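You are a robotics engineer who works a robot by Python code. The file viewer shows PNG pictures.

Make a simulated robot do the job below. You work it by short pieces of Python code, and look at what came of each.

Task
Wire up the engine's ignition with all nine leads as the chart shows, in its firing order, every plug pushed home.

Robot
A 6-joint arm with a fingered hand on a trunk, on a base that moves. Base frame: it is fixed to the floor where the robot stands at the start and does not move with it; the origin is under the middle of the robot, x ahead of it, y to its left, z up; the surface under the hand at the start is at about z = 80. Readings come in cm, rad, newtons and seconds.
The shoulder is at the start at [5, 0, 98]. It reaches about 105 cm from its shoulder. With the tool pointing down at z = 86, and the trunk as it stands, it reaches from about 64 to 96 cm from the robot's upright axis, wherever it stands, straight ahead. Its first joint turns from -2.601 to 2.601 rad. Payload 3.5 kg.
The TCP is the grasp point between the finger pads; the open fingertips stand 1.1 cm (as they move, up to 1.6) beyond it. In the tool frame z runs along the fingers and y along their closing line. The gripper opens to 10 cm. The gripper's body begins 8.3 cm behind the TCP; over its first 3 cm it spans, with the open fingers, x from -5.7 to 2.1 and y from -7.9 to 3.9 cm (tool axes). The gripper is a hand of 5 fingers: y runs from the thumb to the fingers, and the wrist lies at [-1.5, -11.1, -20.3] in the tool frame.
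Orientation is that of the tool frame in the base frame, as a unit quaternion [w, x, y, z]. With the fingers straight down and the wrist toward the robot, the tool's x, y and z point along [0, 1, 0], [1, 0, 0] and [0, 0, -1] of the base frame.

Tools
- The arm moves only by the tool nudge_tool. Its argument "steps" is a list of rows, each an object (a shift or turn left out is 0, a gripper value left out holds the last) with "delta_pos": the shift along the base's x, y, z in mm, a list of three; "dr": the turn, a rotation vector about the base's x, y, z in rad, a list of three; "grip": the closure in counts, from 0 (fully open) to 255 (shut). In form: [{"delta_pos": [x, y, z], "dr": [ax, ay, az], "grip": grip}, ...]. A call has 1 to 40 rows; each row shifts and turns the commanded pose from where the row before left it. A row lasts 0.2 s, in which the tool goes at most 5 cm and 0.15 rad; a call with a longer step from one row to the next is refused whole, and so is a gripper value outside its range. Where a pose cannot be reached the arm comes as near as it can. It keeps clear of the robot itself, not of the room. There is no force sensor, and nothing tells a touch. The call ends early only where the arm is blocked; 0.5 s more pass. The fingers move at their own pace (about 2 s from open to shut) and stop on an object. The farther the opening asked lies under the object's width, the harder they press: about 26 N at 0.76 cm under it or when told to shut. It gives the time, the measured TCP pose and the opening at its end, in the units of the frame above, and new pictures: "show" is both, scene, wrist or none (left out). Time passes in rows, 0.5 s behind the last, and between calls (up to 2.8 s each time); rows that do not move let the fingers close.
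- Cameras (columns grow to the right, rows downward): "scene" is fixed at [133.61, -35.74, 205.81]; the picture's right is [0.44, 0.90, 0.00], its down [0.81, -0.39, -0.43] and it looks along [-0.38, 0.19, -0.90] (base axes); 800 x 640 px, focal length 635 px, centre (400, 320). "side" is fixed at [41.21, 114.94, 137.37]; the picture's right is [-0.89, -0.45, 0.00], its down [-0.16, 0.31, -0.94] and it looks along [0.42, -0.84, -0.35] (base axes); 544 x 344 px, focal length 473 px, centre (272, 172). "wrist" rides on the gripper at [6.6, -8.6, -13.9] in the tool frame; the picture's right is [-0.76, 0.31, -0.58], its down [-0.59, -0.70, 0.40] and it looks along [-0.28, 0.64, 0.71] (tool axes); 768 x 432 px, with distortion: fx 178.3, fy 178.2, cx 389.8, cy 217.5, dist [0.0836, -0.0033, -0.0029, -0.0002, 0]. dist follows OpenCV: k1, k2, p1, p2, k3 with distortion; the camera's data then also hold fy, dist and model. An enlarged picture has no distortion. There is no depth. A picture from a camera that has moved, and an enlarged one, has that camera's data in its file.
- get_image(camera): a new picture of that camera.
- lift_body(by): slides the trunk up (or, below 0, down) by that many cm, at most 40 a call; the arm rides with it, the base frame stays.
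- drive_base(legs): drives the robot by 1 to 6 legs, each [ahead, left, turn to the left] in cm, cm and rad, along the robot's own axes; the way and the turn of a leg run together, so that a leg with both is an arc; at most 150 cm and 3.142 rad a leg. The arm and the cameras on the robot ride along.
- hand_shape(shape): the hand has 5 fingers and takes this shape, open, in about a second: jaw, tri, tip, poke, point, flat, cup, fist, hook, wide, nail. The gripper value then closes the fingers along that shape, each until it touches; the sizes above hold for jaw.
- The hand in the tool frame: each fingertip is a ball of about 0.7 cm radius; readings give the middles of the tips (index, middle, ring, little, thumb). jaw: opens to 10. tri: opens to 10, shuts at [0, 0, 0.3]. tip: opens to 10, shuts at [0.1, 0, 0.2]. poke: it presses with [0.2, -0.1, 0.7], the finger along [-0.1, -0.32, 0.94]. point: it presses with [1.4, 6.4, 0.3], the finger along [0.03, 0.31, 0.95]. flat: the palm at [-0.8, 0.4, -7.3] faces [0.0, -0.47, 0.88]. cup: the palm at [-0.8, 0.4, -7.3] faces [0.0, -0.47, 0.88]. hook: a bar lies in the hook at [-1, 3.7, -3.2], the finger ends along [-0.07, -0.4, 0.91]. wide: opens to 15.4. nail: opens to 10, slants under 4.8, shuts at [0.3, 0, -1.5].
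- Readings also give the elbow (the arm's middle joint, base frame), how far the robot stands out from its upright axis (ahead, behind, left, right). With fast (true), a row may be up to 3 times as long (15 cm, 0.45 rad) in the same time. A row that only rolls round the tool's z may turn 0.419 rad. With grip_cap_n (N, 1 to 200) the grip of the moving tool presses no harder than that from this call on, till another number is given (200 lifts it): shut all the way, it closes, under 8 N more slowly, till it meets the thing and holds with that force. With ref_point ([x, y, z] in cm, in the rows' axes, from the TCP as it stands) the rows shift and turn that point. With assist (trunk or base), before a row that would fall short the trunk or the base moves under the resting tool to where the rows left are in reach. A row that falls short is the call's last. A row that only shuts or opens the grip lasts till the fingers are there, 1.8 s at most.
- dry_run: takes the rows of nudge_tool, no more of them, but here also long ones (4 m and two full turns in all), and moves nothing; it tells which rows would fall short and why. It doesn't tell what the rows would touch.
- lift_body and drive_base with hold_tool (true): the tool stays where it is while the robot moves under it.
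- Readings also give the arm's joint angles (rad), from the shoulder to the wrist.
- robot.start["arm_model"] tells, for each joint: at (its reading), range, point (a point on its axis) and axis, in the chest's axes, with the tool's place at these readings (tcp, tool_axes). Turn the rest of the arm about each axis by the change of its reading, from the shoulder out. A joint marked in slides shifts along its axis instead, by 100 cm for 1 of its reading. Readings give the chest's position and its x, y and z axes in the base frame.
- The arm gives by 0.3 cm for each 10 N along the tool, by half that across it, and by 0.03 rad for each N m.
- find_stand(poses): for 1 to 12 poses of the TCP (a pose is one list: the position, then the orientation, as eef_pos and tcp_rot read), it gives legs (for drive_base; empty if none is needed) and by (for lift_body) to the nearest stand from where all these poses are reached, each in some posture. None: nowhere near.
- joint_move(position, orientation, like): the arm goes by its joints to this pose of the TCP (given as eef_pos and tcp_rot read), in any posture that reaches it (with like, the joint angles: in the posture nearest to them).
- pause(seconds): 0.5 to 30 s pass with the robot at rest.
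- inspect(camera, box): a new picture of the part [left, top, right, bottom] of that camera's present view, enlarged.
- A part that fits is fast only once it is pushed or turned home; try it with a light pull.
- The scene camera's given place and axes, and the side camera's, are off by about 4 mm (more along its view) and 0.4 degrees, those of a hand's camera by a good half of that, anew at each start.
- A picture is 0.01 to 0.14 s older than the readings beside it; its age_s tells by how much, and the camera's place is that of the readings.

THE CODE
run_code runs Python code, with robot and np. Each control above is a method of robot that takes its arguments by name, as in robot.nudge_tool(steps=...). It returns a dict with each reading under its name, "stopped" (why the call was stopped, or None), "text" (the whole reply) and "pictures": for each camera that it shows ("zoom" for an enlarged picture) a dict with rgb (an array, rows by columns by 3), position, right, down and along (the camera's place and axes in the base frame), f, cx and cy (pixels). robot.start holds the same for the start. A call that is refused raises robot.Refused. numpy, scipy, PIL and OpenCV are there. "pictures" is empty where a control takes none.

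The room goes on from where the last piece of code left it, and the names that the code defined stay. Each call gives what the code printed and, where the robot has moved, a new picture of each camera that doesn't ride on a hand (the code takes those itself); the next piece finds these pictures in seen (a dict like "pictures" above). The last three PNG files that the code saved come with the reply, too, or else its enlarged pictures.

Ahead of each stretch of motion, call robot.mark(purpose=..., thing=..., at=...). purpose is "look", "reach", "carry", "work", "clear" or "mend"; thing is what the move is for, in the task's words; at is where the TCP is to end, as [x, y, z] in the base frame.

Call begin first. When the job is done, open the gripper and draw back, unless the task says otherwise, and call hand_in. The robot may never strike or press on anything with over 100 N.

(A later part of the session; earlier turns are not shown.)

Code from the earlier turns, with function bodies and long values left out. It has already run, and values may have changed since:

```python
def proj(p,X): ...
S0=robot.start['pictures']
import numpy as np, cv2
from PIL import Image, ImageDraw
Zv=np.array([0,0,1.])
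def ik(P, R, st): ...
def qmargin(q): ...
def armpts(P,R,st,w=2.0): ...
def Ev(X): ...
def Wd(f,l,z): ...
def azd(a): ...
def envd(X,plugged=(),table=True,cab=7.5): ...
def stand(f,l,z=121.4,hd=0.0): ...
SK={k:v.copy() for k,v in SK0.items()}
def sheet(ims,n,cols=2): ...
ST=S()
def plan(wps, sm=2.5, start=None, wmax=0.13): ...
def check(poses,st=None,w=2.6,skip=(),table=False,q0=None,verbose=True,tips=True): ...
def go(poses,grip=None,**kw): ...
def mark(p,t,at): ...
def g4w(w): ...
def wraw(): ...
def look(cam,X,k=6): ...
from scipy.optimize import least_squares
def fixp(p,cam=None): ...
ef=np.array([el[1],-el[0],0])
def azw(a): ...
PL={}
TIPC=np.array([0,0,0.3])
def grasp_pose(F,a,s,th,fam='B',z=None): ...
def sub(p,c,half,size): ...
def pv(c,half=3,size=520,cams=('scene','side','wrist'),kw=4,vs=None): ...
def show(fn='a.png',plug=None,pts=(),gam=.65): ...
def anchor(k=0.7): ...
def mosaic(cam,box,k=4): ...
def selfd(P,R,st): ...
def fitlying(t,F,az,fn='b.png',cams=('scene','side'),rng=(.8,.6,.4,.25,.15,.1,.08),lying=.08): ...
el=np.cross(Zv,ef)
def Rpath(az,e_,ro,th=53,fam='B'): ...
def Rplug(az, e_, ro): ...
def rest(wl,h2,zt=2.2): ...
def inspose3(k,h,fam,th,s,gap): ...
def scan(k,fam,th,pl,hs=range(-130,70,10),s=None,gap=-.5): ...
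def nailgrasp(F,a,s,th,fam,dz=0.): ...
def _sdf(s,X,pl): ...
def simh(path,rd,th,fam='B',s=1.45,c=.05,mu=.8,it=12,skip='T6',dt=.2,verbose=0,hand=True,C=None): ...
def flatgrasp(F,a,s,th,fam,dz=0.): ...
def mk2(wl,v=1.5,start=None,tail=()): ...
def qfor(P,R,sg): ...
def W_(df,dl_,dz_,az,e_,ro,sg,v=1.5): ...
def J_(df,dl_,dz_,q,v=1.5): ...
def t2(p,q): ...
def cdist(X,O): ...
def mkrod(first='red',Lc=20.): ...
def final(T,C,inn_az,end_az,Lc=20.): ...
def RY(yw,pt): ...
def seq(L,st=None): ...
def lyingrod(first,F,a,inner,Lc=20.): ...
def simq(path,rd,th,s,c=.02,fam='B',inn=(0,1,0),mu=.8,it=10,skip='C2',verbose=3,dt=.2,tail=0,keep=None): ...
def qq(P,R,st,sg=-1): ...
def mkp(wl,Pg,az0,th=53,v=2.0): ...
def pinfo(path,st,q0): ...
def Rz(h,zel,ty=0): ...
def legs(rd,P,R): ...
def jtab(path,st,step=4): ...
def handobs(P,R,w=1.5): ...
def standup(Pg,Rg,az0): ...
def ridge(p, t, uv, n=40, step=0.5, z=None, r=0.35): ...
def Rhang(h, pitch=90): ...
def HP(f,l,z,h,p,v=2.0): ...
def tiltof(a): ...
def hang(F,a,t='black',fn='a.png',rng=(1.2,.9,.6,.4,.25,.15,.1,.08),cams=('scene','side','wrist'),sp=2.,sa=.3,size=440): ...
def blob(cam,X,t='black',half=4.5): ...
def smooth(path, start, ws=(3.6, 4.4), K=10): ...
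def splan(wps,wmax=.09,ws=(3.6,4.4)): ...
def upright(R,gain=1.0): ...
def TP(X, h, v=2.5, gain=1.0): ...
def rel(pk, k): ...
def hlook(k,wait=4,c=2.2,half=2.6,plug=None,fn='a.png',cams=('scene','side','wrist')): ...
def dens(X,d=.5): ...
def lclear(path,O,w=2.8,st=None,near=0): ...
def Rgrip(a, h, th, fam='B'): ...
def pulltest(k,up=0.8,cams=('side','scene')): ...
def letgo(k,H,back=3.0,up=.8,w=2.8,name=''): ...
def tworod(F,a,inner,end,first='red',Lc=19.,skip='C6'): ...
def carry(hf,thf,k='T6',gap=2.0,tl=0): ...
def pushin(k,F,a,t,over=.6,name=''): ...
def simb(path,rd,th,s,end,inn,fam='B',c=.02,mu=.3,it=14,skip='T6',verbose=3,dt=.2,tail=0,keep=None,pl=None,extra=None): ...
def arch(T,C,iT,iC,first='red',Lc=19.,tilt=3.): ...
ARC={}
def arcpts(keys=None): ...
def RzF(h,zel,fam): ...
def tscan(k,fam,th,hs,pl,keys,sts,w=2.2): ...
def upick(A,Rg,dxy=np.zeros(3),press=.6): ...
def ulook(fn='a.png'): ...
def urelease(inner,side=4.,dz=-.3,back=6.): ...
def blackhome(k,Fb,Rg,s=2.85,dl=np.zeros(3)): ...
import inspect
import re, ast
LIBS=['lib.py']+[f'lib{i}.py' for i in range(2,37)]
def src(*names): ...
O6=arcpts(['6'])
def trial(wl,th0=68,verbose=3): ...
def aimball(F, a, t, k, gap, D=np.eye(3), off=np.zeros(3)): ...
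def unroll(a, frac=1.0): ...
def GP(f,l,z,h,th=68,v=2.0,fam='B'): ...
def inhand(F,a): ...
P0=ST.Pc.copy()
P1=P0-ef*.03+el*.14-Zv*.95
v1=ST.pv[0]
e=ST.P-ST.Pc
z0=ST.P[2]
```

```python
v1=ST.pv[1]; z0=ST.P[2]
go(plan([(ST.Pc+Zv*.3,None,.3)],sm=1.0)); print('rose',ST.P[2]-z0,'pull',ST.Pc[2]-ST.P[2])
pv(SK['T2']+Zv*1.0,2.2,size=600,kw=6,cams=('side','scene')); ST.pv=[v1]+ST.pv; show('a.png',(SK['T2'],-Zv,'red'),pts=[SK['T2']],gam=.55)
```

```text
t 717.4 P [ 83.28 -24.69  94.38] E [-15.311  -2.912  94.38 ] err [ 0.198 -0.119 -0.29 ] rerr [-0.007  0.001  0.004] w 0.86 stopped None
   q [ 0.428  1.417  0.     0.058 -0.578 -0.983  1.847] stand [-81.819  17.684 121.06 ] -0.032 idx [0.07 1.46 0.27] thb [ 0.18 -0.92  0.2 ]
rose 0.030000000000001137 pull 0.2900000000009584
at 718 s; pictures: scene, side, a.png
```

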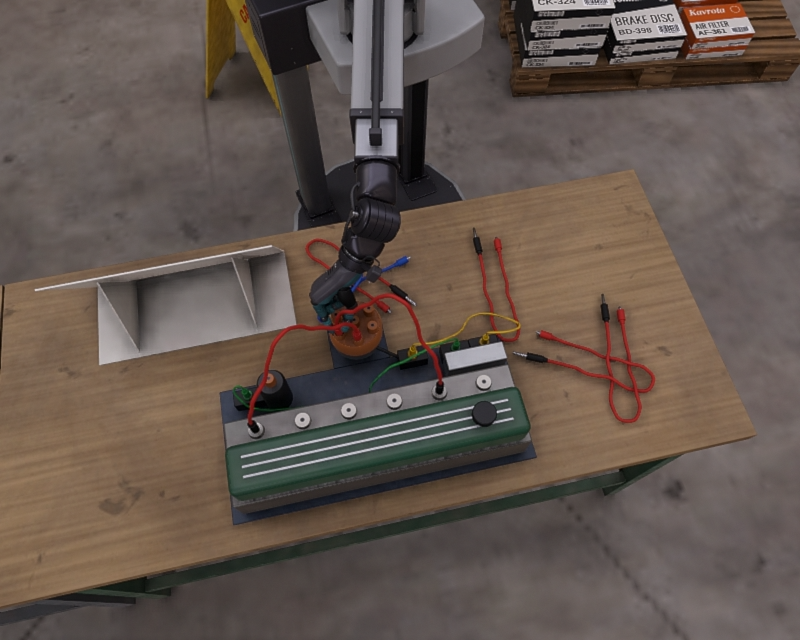

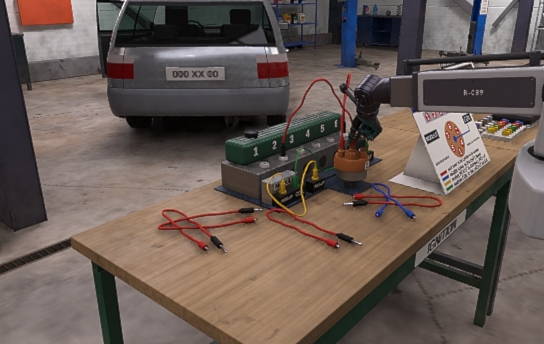

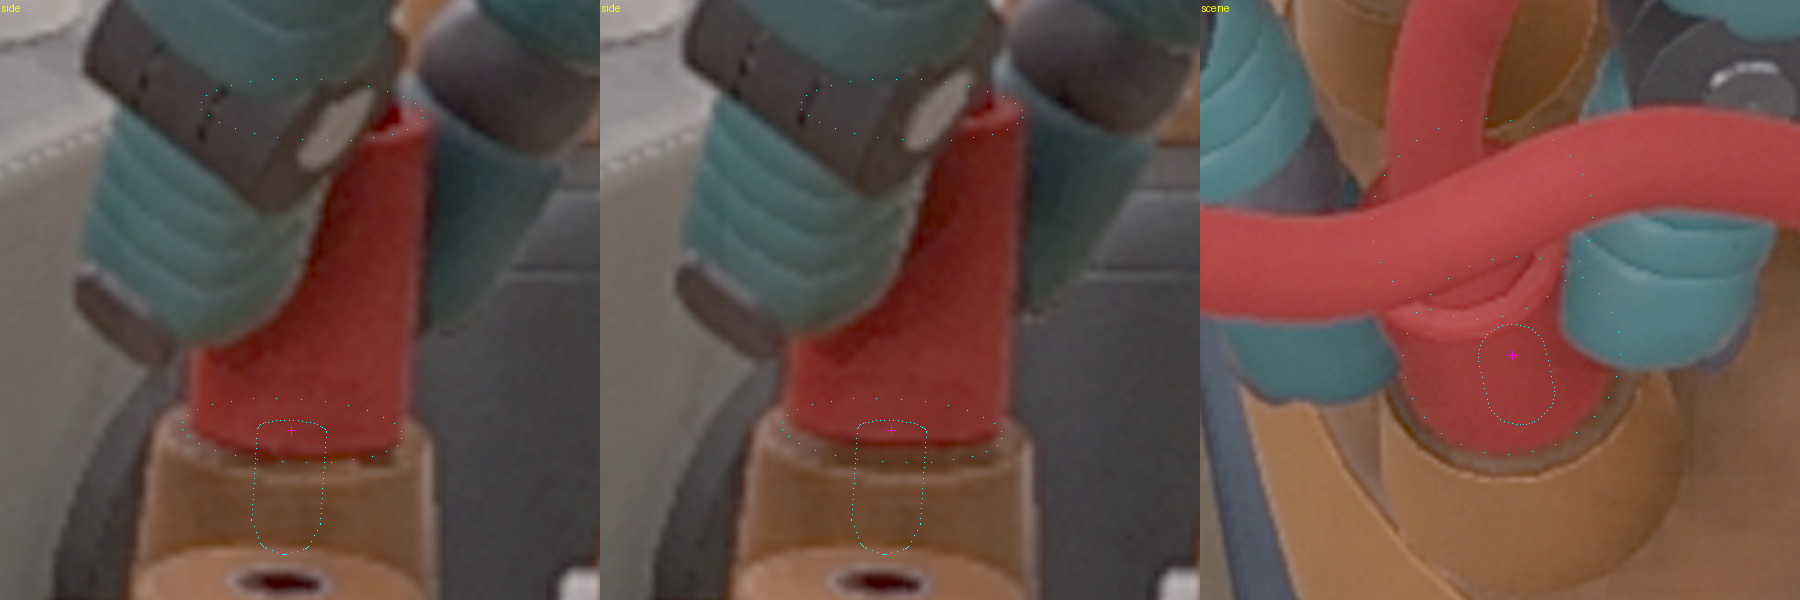

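```python
H=azd(-5); P0=ST.Pc-Zv*.65+el*.15; Pr=P0+Zv*.3-el*.1; P1=Pr-H*3.2+Zv*3.2
ST.plugged.append('T2')
path=[(P0,ST.Rc)]*2+[(Pr,ST.Rc)]*4+plan([(P1,None,1.1)],start=(Pr,ST.Rc),sm=1.5)
print(check(path[6:],w=2.3),lclear(path,O6,2.3))
mark('clear','red plug in tower 2',P1)
go(path,grip={2:g4w(2.3)}); anchor()
pv(SK['T2']+Zv*1.0,2.2,size=600,kw=6); show('a.png',(SK['T2'],-Zv,'red'),pts=[SK['T2']],gam=.55)
```

```text
rows 6 clear (-0.16, 'pT2', 'idx', 0) qmargin (np.float64(0.088), 5, array([ 0.44,  1.47,  0.  ,  0.02, -0.55, -1.02,  1.8 ])) jump 0.01 qend [ 0.44  1.47  0.    0.02 -0.55 -1.02  1.8 ]
(-0.16, np.float64(0.088), np.float64(0.012258876521722417), array([ 0.439,  1.469,  0.   ,  0.018, -0.549, -1.024,  1.804])) (1.5, 'thb', 5, [-13.1, -0.1, 95.8])
t 720.3 P [ 80.06 -23.57  97.51] E [-18.704  -2.577  97.51 ] err [ 0.001 -0.065 -0.01 ] rerr [-0.004 -0.002  0.005] w 2.23 stopped None
   q [ 0.438  1.468  0.     0.019 -0.552 -1.019  1.803] stand [-82.015  17.688 121.1  ] -0.032 idx [0.01 1.88 0.46] thb [-0.01 -1.99  0.3 ]
anchor: cam-tcp [ 0.002 -0.019  0.048] Pc [ 80.061 -23.557  97.53 ]
at 720 s; pictures: scene, side, a.png
```

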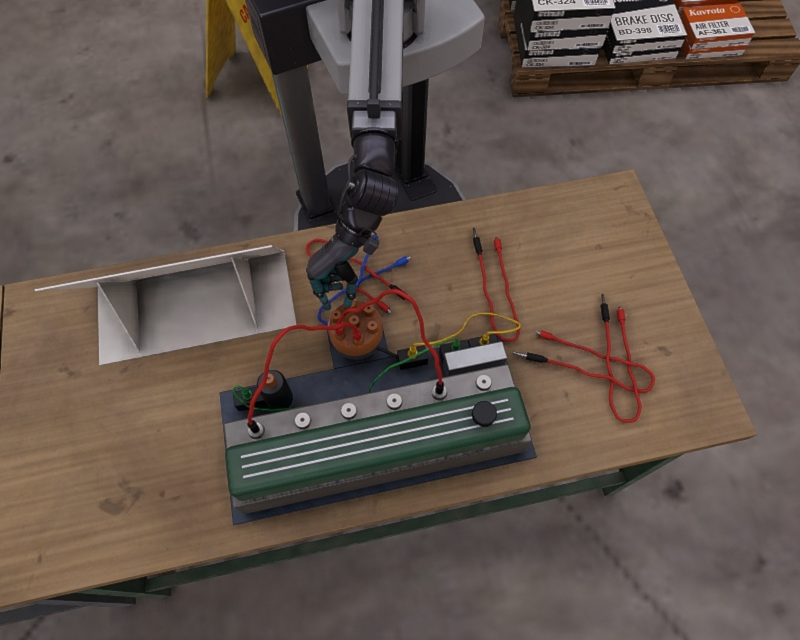

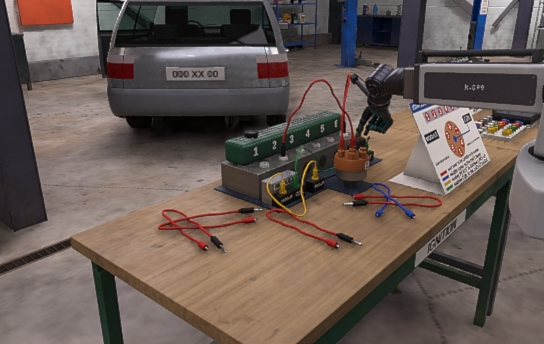

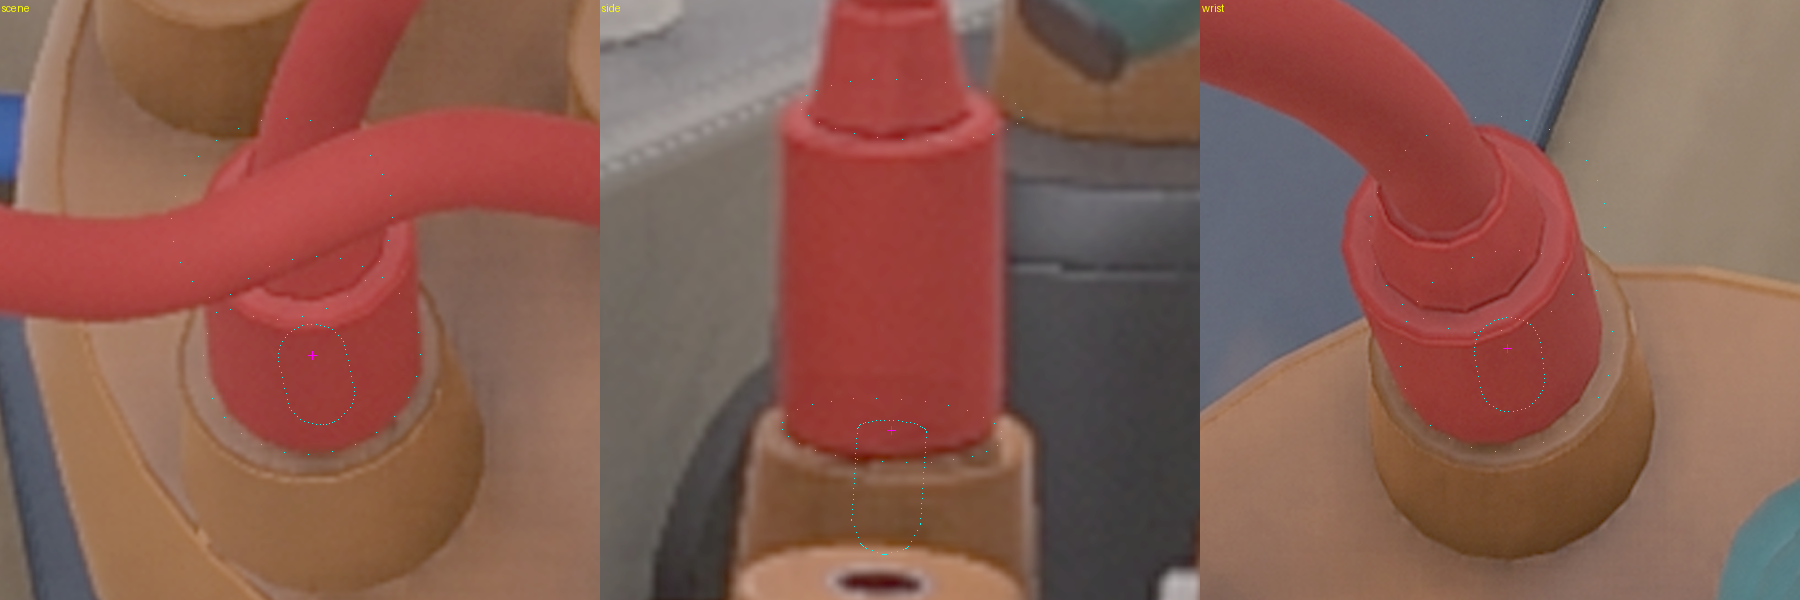

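```python
src('drawrods','mosaic','ridge','trace','fitlying','lyingrod','simq')
rdA=arch('T2','C2',85-35,-95)
ARC['2']=rdA.X.copy(); print(Ev(rdA.X).round(1).tolist())
def drawon(p,Xs,cols=((0,255,255),(255,255,0),(255,0,255),(0,255,0),(255,255,255),(255,128,0),(128,128,255))):
    im=Image.fromarray(np.clip(255*(p['rgb']/255.)**.75,0,255).astype(np.uint8)); dr=ImageDraw.Draw(im)
    for X,c in zip(Xs,cols):
        for u,v in proj(p,X): dr.ellipse([u-1.5,v-1.5,u+1.5,v+1.5],fill=c)
    return im
c=Wd(-10,-3,102)
vs=[sub(fixp(look(cn,c,k)),c,27,900) for cn,k in (('scene',2),('side',2))]
sheet([drawon(p,[ARC['2'],ARC['6']]) for p in vs],'a.png',2)
```

```text
# drawrods lib16.py
# mosaic lib10.py
# ridge lib22.py
# trace lib10.py
# fitlying NOT FOUND
# lyingrod lib19.py
# simq lib19.py
[[-15.1, -3.3, 92.5], [-14.9, -3.1, 95.8], [-14.6, -2.7, 98.0], [-14.0, -2.1, 100.0], [-13.2, -1.2, 102.0], [-12.4, -0.3, 103.8], [-11.6, 0.7, 105.6], [-10.7, 1.8, 107.4], [-10.0, 2.7, 109.2], [-9.4, 3.7, 111.1], [-8.9, 4.4, 113.2], [-8.5, 5.2, 114.0], [-8.0, 6.2, 114.4], [-7.4, 7.2, 114.3], [-6.8, 8.1, 113.7], [-6.4, 8.6, 112.7], [-5.8, 8.8, 110.5], [-5.0, 9.2, 108.5], [-4.2, 9.7, 106.5], [-3.3, 10.4, 104.6], [-2.4, 11.1, 102.6], [-1.6, 11.7, 100.7], [-0.9, 12.4, 98.7], [-0.4, 12.8, 96.6], [-0.0, 13.1, 94.4], [0.0, 13.2, 89.9], [0.1, 13.3, 86.9]]
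at 720 s; pictures: a.png
```

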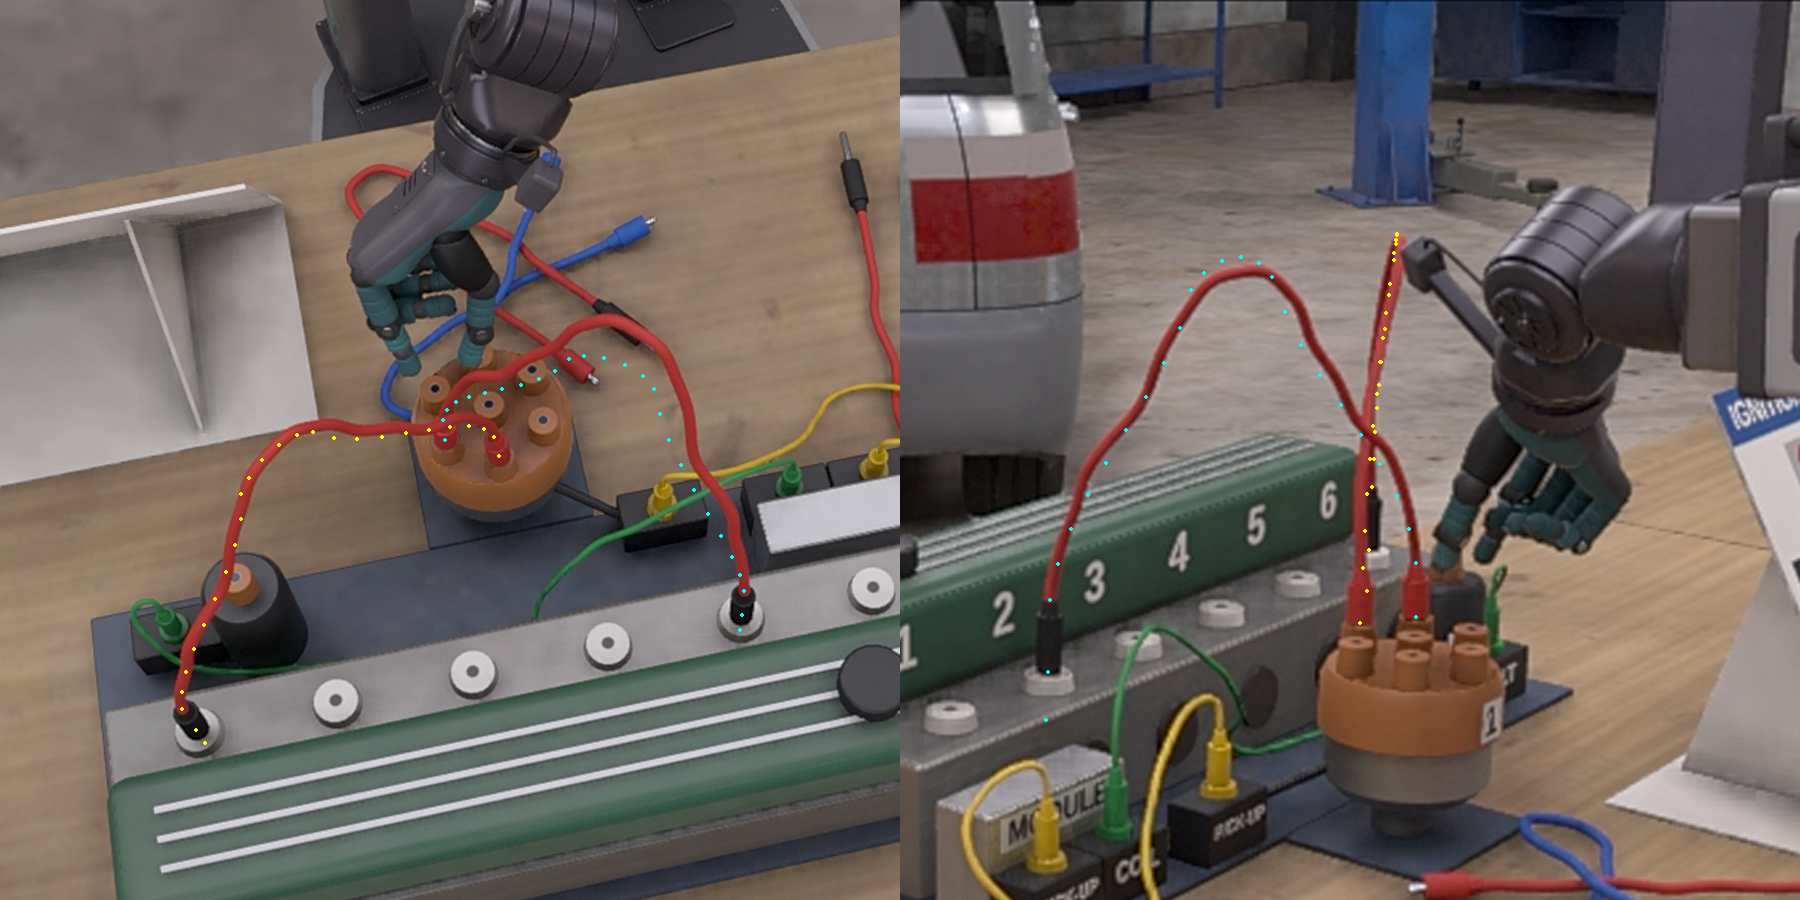

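```python
code='''
def drawon(p,Xs,cols=((0,255,255),(255,255,0),(255,0,255),(0,255,0),(255,255,255),(255,128,0),(128,128,255)),gam=.75):
    im=Image.fromarray(np.clip(255*(p['rgb']/255.)**gam,0,255).astype(np.uint8)); dr=ImageDraw.Draw(im)
    for X,c in zip(Xs,cols):
        for u,v in proj(p,X): dr.ellipse([u-1.5,v-1.5,u+1.5,v+1.5],fill=c)
    return im
def pdist(uv,L):
    L=np.array(L,float); A,B=L[:-1],L[1:]; d=B-A; t=np.clip(((uv[:,None]-A)*d).sum(2)/(d*d).sum(1),0,1)
    return np.linalg.norm(uv[:,None]-(A+t[...,None]*d),axis=2).min(1)
def fitarch(X0,vs,polys,K=6,free=False):
    n=len(X0); t=np.clip((np.arange(n)-1)/(n-4),0,1); B=np.stack([np.sin(np.pi*(k+1)*t) for k in range(K)],1)
    L0=np.linalg.norm(np.diff(X0,axis=0),axis=1)
    def res(c):
        X=X0+B@c.reshape(K,3); r=[]
        for p,L in zip(vs,polys):
            if L is None: continue
            sc=p['f']/((X[0]-p['position'])@p['along']); r.append(pdist(proj(p,X[2:-3]),L)/sc/.2)
        return np.r_[np.concatenate(r),(c.reshape(K,3)*np.arange(1,K+1)[:,None]).ravel()/4,(np.linalg.norm(np.diff(X,axis=0),axis=1)-L0)/.15]
    s=least_squares(res,np.zeros(3*K)+1e-3); return X0+B@s.x.reshape(K,3)
'''
open('lib38.py','w').write(code); exec(code); LIBS.append('lib38.py')
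ps=[(446,425),(450,398),(465,382),(485,375),(510,368),(540,352),(565,334),(590,321),(612,320),(640,333),(665,352),(680,380),(690,420),(695,460),(715,490),(733,515),(741,550),(745,590)]
pd_=np.array([(1416,570),(1413,540),(1405,500),(1390,460),(1367,425),(1345,385),(1315,345),(1300,305),(1280,280),(1250,270),(1220,277),(1195,300),(1175,335),(1157,370),(1140,405),(1110,435),(1088,465),(1072,525),(1055,565),(1050,600)])-[900,0]
ARC['2']=fitarch(rdA.X,vs,[ps,pd_]); print(Ev(ARC['2']).round(1).tolist())
sheet([drawon(p,[ARC['2'],ARC['6']]) for p in vs],'a.png',2)
print(robot.start.keys())
Image.fromarray(S0['scene']['rgb']).crop((280,215,440,345)).resize((960,780),Image.LANCZOS).save('b.png')
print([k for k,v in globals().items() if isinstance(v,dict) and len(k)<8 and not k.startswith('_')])
```

```text
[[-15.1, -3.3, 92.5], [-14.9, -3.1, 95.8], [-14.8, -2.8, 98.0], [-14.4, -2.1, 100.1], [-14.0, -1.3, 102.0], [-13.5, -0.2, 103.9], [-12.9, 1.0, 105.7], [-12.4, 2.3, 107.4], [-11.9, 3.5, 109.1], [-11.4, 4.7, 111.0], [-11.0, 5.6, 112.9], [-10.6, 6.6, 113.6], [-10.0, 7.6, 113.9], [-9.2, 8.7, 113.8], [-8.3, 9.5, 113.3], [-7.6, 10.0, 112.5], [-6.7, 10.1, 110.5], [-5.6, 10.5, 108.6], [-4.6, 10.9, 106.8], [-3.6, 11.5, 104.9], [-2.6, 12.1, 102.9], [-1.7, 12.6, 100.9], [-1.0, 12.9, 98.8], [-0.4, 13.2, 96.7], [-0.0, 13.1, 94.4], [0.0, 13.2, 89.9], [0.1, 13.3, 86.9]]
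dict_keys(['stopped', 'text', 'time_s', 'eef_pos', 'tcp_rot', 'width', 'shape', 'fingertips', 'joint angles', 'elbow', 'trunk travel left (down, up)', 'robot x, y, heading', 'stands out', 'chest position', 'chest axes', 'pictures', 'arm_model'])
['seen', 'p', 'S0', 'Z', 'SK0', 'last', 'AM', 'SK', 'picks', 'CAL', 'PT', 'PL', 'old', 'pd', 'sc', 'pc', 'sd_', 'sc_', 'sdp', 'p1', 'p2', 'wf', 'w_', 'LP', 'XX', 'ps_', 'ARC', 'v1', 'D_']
at 720 s; pictures: a.png, b.png
```

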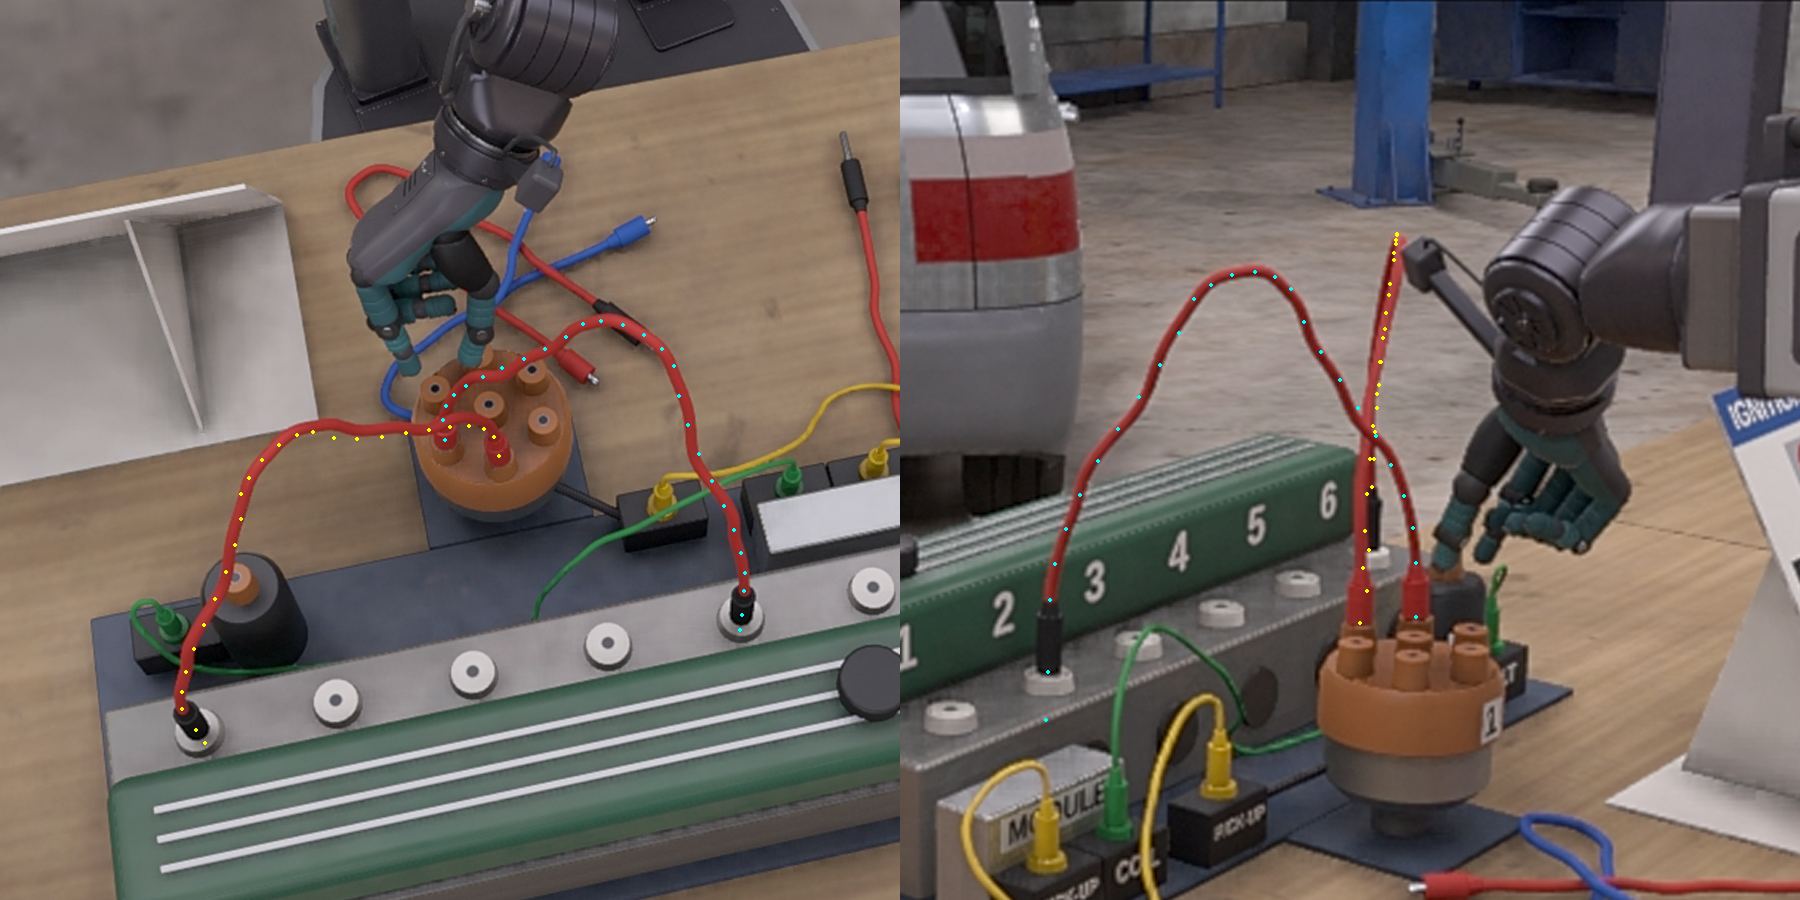

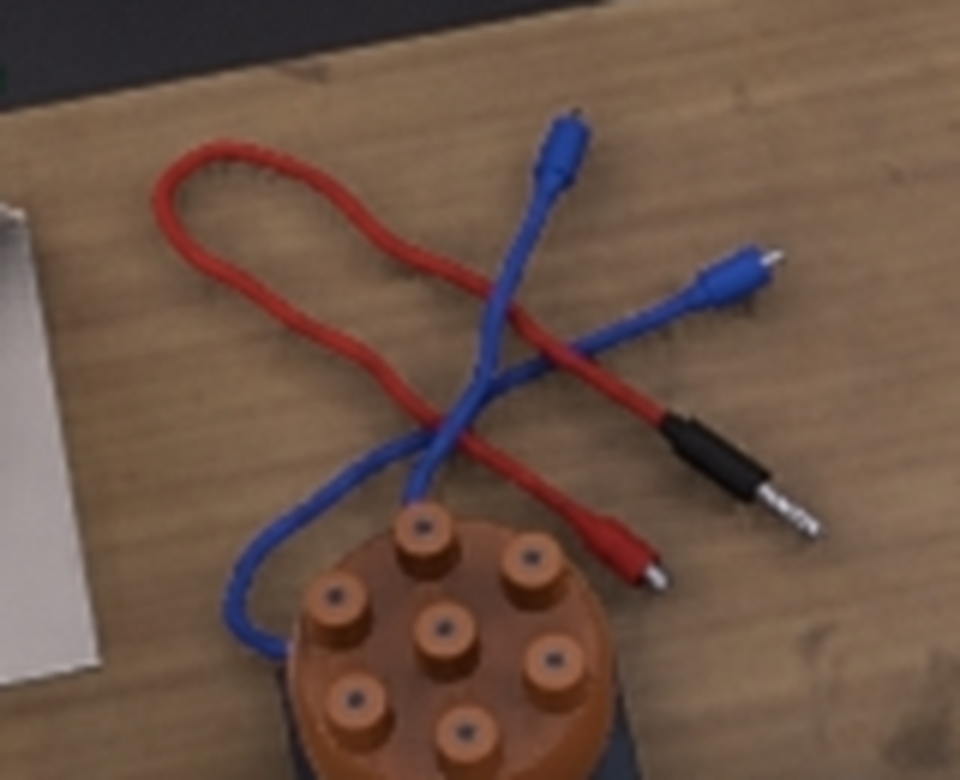

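```python
print(type(rdA), [k for k in vars(rdA)])
cn=type(rdA).__name__
src(*[c.__name__ for c in type(rdA).__mro__[:-1]])
for f in LIBS:
    t=open(f).read()
    for m in re.finditer(r'^(def (mkrod|Rpath|HP|grasp_pose|fitlying|handpts)\b.*|.*\bmkrod\s*=.*|.*LOW\s*=.*)$',t,re.M): print(f,m.group(0)[:200])
import dis
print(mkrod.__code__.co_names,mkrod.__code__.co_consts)
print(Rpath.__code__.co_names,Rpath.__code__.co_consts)
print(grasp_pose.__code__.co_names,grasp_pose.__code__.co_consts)
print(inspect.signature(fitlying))
```

```text
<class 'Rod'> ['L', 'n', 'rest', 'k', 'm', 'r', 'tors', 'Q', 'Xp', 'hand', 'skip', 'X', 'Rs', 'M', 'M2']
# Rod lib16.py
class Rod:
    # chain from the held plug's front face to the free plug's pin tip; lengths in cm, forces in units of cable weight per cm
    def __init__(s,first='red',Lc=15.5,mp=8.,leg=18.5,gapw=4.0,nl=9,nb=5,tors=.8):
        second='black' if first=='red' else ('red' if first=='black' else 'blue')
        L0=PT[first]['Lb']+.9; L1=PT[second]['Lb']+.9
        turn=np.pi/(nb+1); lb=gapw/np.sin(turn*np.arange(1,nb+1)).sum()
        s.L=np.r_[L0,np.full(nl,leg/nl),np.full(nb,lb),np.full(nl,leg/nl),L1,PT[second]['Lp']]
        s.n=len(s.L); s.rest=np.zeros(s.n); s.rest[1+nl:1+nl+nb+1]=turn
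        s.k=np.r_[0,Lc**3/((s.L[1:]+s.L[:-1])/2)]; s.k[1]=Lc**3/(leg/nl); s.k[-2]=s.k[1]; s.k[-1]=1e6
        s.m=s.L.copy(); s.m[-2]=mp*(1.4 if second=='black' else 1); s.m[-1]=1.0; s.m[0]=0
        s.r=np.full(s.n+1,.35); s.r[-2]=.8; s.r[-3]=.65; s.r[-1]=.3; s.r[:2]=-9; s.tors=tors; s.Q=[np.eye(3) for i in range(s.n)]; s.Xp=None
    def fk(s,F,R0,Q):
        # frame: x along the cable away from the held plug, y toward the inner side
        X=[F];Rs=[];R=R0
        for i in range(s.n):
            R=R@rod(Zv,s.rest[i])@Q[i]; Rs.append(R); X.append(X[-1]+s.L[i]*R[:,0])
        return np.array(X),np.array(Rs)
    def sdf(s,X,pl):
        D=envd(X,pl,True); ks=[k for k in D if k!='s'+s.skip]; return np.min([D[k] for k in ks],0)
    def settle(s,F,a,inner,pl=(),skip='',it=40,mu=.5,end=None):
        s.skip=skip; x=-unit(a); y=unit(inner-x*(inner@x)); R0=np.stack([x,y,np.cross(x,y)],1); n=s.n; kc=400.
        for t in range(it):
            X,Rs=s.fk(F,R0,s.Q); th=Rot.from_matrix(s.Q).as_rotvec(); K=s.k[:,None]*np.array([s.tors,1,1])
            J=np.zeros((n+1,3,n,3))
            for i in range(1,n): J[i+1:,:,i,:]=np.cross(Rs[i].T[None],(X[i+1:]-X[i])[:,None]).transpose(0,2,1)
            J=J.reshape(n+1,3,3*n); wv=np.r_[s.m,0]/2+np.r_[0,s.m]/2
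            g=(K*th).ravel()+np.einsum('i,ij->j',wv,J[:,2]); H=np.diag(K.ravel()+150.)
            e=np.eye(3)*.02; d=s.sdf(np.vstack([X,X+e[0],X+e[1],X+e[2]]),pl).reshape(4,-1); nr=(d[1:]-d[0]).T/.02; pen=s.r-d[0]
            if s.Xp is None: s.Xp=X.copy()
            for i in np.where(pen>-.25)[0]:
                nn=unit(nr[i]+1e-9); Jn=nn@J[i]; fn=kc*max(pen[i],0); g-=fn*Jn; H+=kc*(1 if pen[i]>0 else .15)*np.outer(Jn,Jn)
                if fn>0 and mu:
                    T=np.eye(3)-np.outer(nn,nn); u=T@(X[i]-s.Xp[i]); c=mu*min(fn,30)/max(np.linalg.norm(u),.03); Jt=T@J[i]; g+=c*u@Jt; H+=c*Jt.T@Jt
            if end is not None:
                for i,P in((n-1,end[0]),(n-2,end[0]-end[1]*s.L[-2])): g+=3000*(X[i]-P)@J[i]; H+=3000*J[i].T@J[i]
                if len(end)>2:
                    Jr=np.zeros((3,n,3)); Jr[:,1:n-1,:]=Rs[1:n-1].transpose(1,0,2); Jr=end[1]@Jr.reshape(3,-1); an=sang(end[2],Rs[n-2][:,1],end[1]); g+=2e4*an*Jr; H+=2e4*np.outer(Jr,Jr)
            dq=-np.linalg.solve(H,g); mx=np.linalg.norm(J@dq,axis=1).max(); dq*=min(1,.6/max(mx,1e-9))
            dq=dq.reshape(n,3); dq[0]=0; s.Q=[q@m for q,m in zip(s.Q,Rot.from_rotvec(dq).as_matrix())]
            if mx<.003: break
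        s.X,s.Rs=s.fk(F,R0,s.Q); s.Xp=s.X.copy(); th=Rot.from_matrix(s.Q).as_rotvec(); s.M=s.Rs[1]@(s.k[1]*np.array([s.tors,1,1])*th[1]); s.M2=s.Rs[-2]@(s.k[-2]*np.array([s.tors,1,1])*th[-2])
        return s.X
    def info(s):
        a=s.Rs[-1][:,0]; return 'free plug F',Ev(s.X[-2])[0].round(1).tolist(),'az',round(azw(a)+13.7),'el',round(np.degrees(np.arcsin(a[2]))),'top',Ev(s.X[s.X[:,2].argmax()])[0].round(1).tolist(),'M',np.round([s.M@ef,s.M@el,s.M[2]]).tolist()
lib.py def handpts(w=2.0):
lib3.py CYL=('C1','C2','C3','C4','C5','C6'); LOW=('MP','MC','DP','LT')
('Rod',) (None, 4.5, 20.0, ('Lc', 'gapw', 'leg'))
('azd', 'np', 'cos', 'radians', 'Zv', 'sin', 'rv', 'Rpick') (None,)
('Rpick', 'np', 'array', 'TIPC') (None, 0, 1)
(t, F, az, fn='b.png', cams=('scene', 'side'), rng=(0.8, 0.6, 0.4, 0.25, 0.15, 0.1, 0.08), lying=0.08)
at 720 s; pictures: none, as the robot has not moved
```

```python
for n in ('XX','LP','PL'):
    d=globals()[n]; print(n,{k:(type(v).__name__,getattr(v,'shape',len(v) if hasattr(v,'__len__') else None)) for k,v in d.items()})
for k,v in PL.items():
    try: print(k,[Ev(x)[0].round(2).tolist() if i==0 else (round(azw(x)+13.7,1) if np.size(x)==3 else x) for i,x in enumerate(v)])
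    except Exception as e: print(k,v)
c=Wd(-27,1,80.5)
pside=fixp(look('side',c,3.2)); wraw(); pw=look('wrist',c,1.6)
ims=[Image.fromarray(sub(pside,c,17,900)['rgb'])]
if pw is not None: ims.append(Image.fromarray(sub(fixp(pw),c,17,900)['rgb']))
sheet(ims,'a.png',len(ims))
src('handpts','Rpick')
```

```text
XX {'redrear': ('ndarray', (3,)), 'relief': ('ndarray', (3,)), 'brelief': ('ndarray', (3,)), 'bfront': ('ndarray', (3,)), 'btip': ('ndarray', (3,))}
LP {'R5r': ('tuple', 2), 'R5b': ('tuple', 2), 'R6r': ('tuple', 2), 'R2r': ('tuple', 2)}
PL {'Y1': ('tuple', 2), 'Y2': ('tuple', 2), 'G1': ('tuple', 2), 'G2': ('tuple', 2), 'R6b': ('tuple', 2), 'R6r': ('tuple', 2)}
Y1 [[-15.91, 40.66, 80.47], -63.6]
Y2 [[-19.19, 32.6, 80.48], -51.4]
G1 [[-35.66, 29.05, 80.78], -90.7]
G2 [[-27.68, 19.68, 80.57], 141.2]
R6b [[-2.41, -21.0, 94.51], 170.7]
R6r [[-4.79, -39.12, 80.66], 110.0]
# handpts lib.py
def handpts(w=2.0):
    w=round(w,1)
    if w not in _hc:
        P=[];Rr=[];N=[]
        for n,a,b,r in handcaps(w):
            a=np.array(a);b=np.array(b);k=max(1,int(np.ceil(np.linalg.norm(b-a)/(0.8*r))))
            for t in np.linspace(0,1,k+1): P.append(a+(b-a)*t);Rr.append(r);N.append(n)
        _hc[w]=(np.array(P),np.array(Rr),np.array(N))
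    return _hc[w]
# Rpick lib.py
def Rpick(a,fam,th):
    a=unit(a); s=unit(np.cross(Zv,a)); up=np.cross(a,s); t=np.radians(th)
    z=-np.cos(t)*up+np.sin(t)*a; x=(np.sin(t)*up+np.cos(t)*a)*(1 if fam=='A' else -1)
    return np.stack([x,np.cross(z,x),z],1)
at 720 s; pictures: a.png
```

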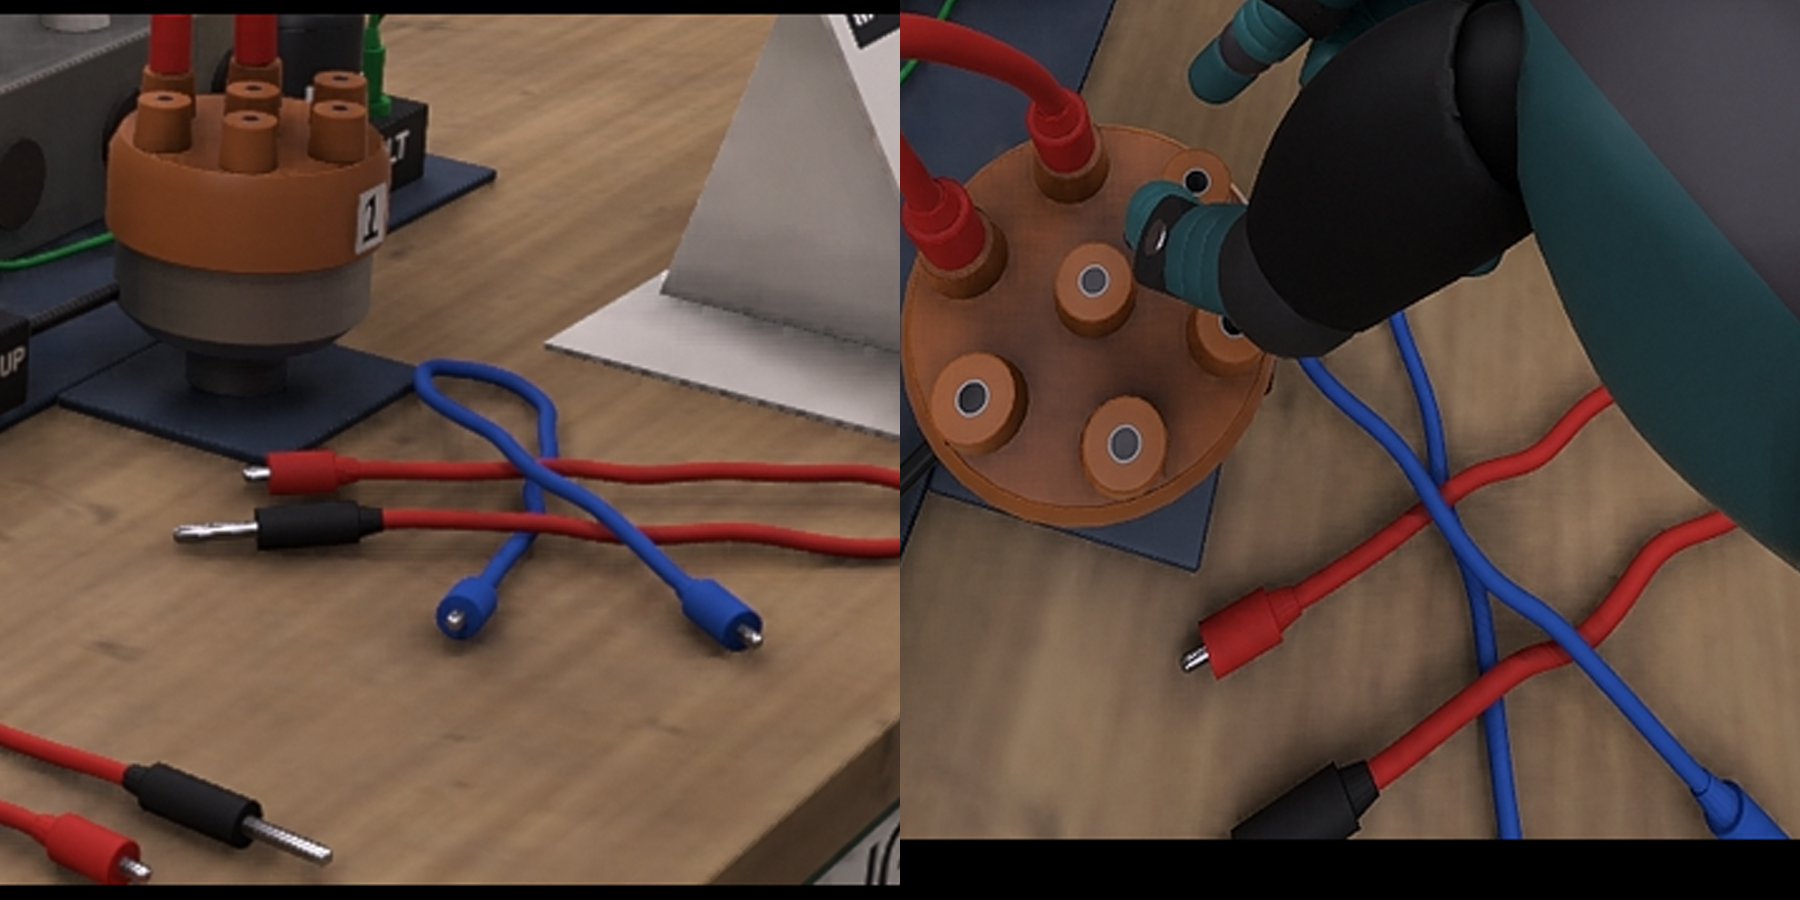

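```python
import time; print(ST.r['trunk travel left (down, up)'], ST.st, robot.start['arm_model'])
O=arcpts(['2','6','g'])
def posescan(X,fam,ths,hs,sts,O,pl,w=2.4,skipk=(),show_=True,thr=-99):
    out=[]
    for th in ths:
        for h in hs:
            R=RzF(h,th,fam); P=X-R@TIPC; best=None
            for st in sts:
                q=ik(P,R,st); m=max(qmargin(x) for x in q)
                if m<.05 or selfd(P,R,st)<0: continue
                Xa,r,n=armpts(P,R,st,w); D=envd(Xa,pl,True,cab=3.4); c=min((float((d-r).min().round(1)),kk,str(n[(d-r).argmin()])) for kk,d in D.items() if kk not in skipk)
                a=lclear([(P,R)],O,w,st); sc=min(c[0],1)*2+min(a[0],2)
                if best is None or sc>best[0]+.01: best=(round(sc,1),fam,th,h,Ev([st[0],st[1],st[3]])[0].round().tolist(),q[0][3:].round(2).tolist(),c,a)
            if best: out.append(best)
            if show_ and best and best[0]>thr: print(*best)
    return out
zmax=ST.st[3]+ST.r['trunk travel left (down, up)'][1]; print(zmax)
```

```text
[-70.6, 0.4] (23.25, 10.95, -0.03160528025866286, 121.1) {'at': [0.60545, 2.17276, 0.0, 0.26197, 0.34976, -1.61513, -0.48887], 'range': [[-2.56563, 2.56563], [0.66323, 2.40855], [0.0, 0.0], [0.0, 0.33161], [-2.86234, 2.86234], [-2.00713, 2.00713], [-3.00197, 3.00197]], 'point': [[5.06, 0.01, -12.97], [5.07, 0.01, 0.03], [29.48, -16.88, 20.39], [48.6, -30.1, 36.34], [48.6, -30.1, 36.34], [55.38, -34.79, 42.0], [59.29, -34.79, 36.81]], 'axis': [[-0.0007, -0.0001, -1.0], [-0.5692, -0.8222, 0.0005], [0.0, 0.0, 0.0], [0.6781, -0.4691, 0.5658], [0.6781, -0.4691, 0.5658], [-0.3753, -0.8829, -0.2822], [0.6012, -0.0002, -0.7991]], 'slides': [False, False, False, True, False, False, False], 'tcp': [66.49, -33.3, 21.7], 'tool_axes': [[0.0001, 1.0, -0.0002], [1.0, -0.0001, -0.0007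], [-0.0007, -0.0002, -1.0]]}
121.5
at 720 s; pictures: none, as the robot has not moved
```

```python
sts=[stand(f,l,121.4) for f in (-77,-88) for l in (-45,-30,-20,-10,0,10,20,35,50)]
for k in ('C5','C4','C3'):
    print('==',k)
    res=[]
    for fam,ths in (('B',(35,50,65,75)),('A',(25,40))):
        res+=posescan(SK[k]+Zv*2.4,fam,ths,range(-120,121,20),sts,O,ST.plugged,skipk=('s'+k,),show_=False)
    res.sort(key=lambda x:-x[0])
    for r_ in res[:12]: print(*r_)
```

```text
== C5
4 A 25 -40 [-77.0, 20.0, 121.0] [0.15, 1.41, -0.52, -2.89] (1.1, 'cover', 'idx') (3.4, 'fln', 0, [-14.7, -2.7, 98.3])
4 A 40 -40 [-77.0, 35.0, 121.0] [0.26, 1.02, -0.82, -2.44] (1.1, 'cover', 'idx') (2.5, 'fln', 0, [-9.8, -6.2, 106.1])
3.4 B 35 -40 [-77.0, 20.0, 121.0] [0.22, -1.16, -1.15, 2.84] (0.9, 'cover', 'thb') (1.6, 'wrs', 0, [-4.0, 11.3, 105.7])
3.2 B 75 -20 [-77.0, -20.0, 121.0] [0.25, -0.66, -1.64, 2.29] (1.4, 'cover', 'thb') (1.2, 'boom', 0, [-12.2, 2.7, 108.0])
3.1 B 65 -20 [-77.0, -30.0, 121.0] [0.26, -0.73, -1.63, 2.52] (1.5, 'cover', 'thb') (1.1, 'boom', 0, [-11.6, 4.1, 110.0])
2.1 B 65 40 [-77.0, -45.0, 121.0] [0.19, -0.69, -0.98, 1.81] (1.0, 'cover', 'idx') (0.1, 'plm', 0, [-1.4, -19.8, 100.4])
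1.8 B 75 0 [-77.0, -45.0, 121.0] [0.3, -0.67, -1.62, 2.25] (2.2, 'cover', 'idx') (-0.2, 'fln', 0, [-9.2, -7.3, 107.6])
1.6 B 65 -40 [-77.0, -30.0, 121.0] [0.31, -0.64, -1.85, 2.77] (0.7, 'cover', 'thb') (0.2, 'boom', 0, [-9.3, -7.0, 107.2])
1.6 B 75 -40 [-77.0, -20.0, 121.0] [0.29, -0.57, -1.84, 2.56] (0.5, 'cover', 'thb') (0.6, 'boom', 0, [-8.8, -8.2, 108.8])
1.4 B 50 -40 [-77.0, 35.0, 121.0] [0.29, -0.93, -1.11, 2.4] (0.9, 'cover', 'thb') (-0.4, 'boom', 0, [-11.5, 4.3, 110.4])
1.4 B 50 20 [-77.0, 0.0, 121.0] [0.09, -0.59, -0.51, 1.7] (0.8, 'sCT', 'lit') (-0.2, 'cam', 0, [-9.3, -7.0, 107.2])
1.3 B 50 40 [-77.0, 35.0, 121.0] [0.27, 0.74, -0.7, -0.05] (0.9, 'chart', 'boom') (-0.5, 'cam', 0, [-8.8, -8.2, 108.8])
== C4
3.6 A 40 0 [-77.0, 35.0, 121.0] [0.31, 1.05, -1.42, -2.81] (1.7, 'chart', 'boom') (1.6, 'fln', 0, [-9.6, -6.5, 106.5])
2.8 B 35 40 [-77.0, 0.0, 121.0] [0.07, 0.66, -0.17, 0.46] (1.0, 'cover', 'idx') (0.8, 'fln', 0, [-14.7, -2.7, 98.3])
2.6 A 25 0 [-77.0, 35.0, 121.0] [0.29, 1.26, -1.38, -3.07] (0.3, 'chart', 'boom') (3.0, 'plm', 0, [-11.0, -3.8, 103.1])
2.3 B 35 -20 [-77.0, -30.0, 121.0] [0.26, -1.08, -1.56, 3.02] (1.2, 'pT6', 'plm') (0.3, 'cam', 0, [-5.4, 10.6, 108.2])
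2.1 B 50 -20 [-77.0, 50.0, 121.0] [0.28, -0.78, -0.74, 2.01] (1.5, 'cover', 'thb') (0.1, 'wrs', 0, [-5.9, 10.4, 109.1])
1.6 B 35 60 [-77.0, 35.0, 121.0] [0.28, 1.16, -1.01, -0.4] (0.6, 'chart', 'boom') (0.4, 'cam', 0, [-9.8, -6.2, 106.1])
1.5 B 35 -40 [-77.0, 35.0, 121.0] [0.23, -1.17, -1.07, 2.79] (0.9, 'cover', 'thb') (-0.3, 'fln', 0, [-2.5, 12.1, 102.7])
1.5 A 25 -20 [-77.0, 10.0, 121.0] [0.1, 1.43, -0.67, -2.98] (0.9, 'pT2', 'fln') (-0.3, 'fln', 0, [-14.7, -2.6, 98.8])
1.2 B 50 60 [-77.0, 20.0, 121.0] [0.18, 0.84, -0.77, -0.21] (0.6, 'cover', 'idx') (-0.0, 'cam', 0, [-9.8, -6.2, 106.1])
1.0 B 50 0 [-77.0, -10.0, 121.0] [0.13, -0.95, -1.08, 2.44] (2.2, 'cover', 'idx') (-1.0, 'fln', 0, [-12.7, 1.6, 106.5])
0.9 A 40 -20 [-77.0, 10.0, 121.0] [0.12, 1.05, -0.78, -2.48] (1.3, 'chart', 'boom') (-1.1, 'fln', 0, [-10.6, -4.7, 104.3])
0.8 B 75 40 [-77.0, -10.0, 121.0] [0.13, -0.53, -0.92, 1.32] (0.8, 'cover', 'idx') (-0.8, 'fln', 0, [-10.3, -5.3, 105.0])
== C3
3.6 B 35 20 [-77.0, -45.0, 121.0] [0.28, -1.16, -1.12, 2.8] (1.0, 'pT6', 'plm') (1.6, 'plm', 0, [-13.1, -0.1, 95.8])
3.1 B 50 -20 [-77.0, -20.0, 121.0] [0.27, -0.89, -1.6, 2.79] (1.5, 'cover', 'thb') (1.1, 'fln', 0, [-3.1, 11.8, 104.0])
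2.9 B 35 0 [-77.0, -30.0, 121.0] [0.25, -1.13, -1.33, 2.91] (2.2, 'cover', 'thb') (0.9, 'lit', 0, [-6.7, 7.4, 91.1])
2.8 B 50 0 [-77.0, -30.0, 121.0] [0.26, -0.93, -1.41, 2.64] (2.2, 'cover', 'idx') (0.8, 'cam', 0, [-4.7, 10.9, 107.0])
2.8 A 40 -40 [-77.0, -45.0, 121.0] [0.26, -0.96, -0.7, 0.11] (1.1, 'cover', 'idx') (0.8, 'fln', 0, [-12.5, 1.9, 106.8])
2.5 A 25 -40 [-77.0, -45.0, 121.0] [0.27, -1.34, -0.76, 0.29] (1.1, 'cover', 'idx') (0.5, 'plm', 0, [-7.1, 11.7, 93.7])
2.0 B 35 -20 [-77.0, -30.0, 121.0] [0.32, -1.06, -1.65, 3.05] (1.5, 'cover', 'thb') (0.0, 'lit', 0, [-6.7, 7.4, 91.1])
2.0 B 50 20 [-77.0, -45.0, 121.0] [0.3, -0.93, -1.24, 2.5] (1.6, 'cover', 'idx') (-0.0, 'cam', 0, [-5.7, 10.4, 108.7])
2.0 A 25 20 [-77.0, 20.0, 121.0] [0.22, 1.24, -1.47, -3.12] (1.5, 'cover', 'thb') (0.0, 'fln', 0, [-11.2, -3.5, 102.8])
1.7 B 65 20 [-77.0, -30.0, 121.0] [0.24, -0.77, -1.28, 2.15] (1.5, 'cover', 'idx') (-0.3, 'cam', 0, [-5.2, 10.7, 107.8])
1.3 A 25 40 [-77.0, 20.0, 121.0] [0.29, 1.15, -1.79, 3.06] (0.9, 'cover', 'thb') (-0.5, 'boom', 0, [-3.3, -16.9, 105.3])
1.2 B 65 0 [-77.0, -30.0, 121.0] [0.29, -0.76, -1.54, 2.41] (2.2, 'cover', 'idx') (-0.8, 'fln', 0, [-4.5, 11.0, 106.5])
at 720 s; pictures: none, as the robot has not moved
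```

```python
c=Wd(-14,29,84)
pS=sub(fixp(look('scene',c,5)),c,11,880); pD=sub(fixp(look('side',c,4)),c,11,880)
sheet([drawon(pS,[]),drawon(pD,[])],'a.png',2)
pm=mosaic('scene',(450,210,680,440),4); Image.fromarray(pm['rgb']).save('b.png')
```

```text
at 720 s; pictures: a.png, b.png
```

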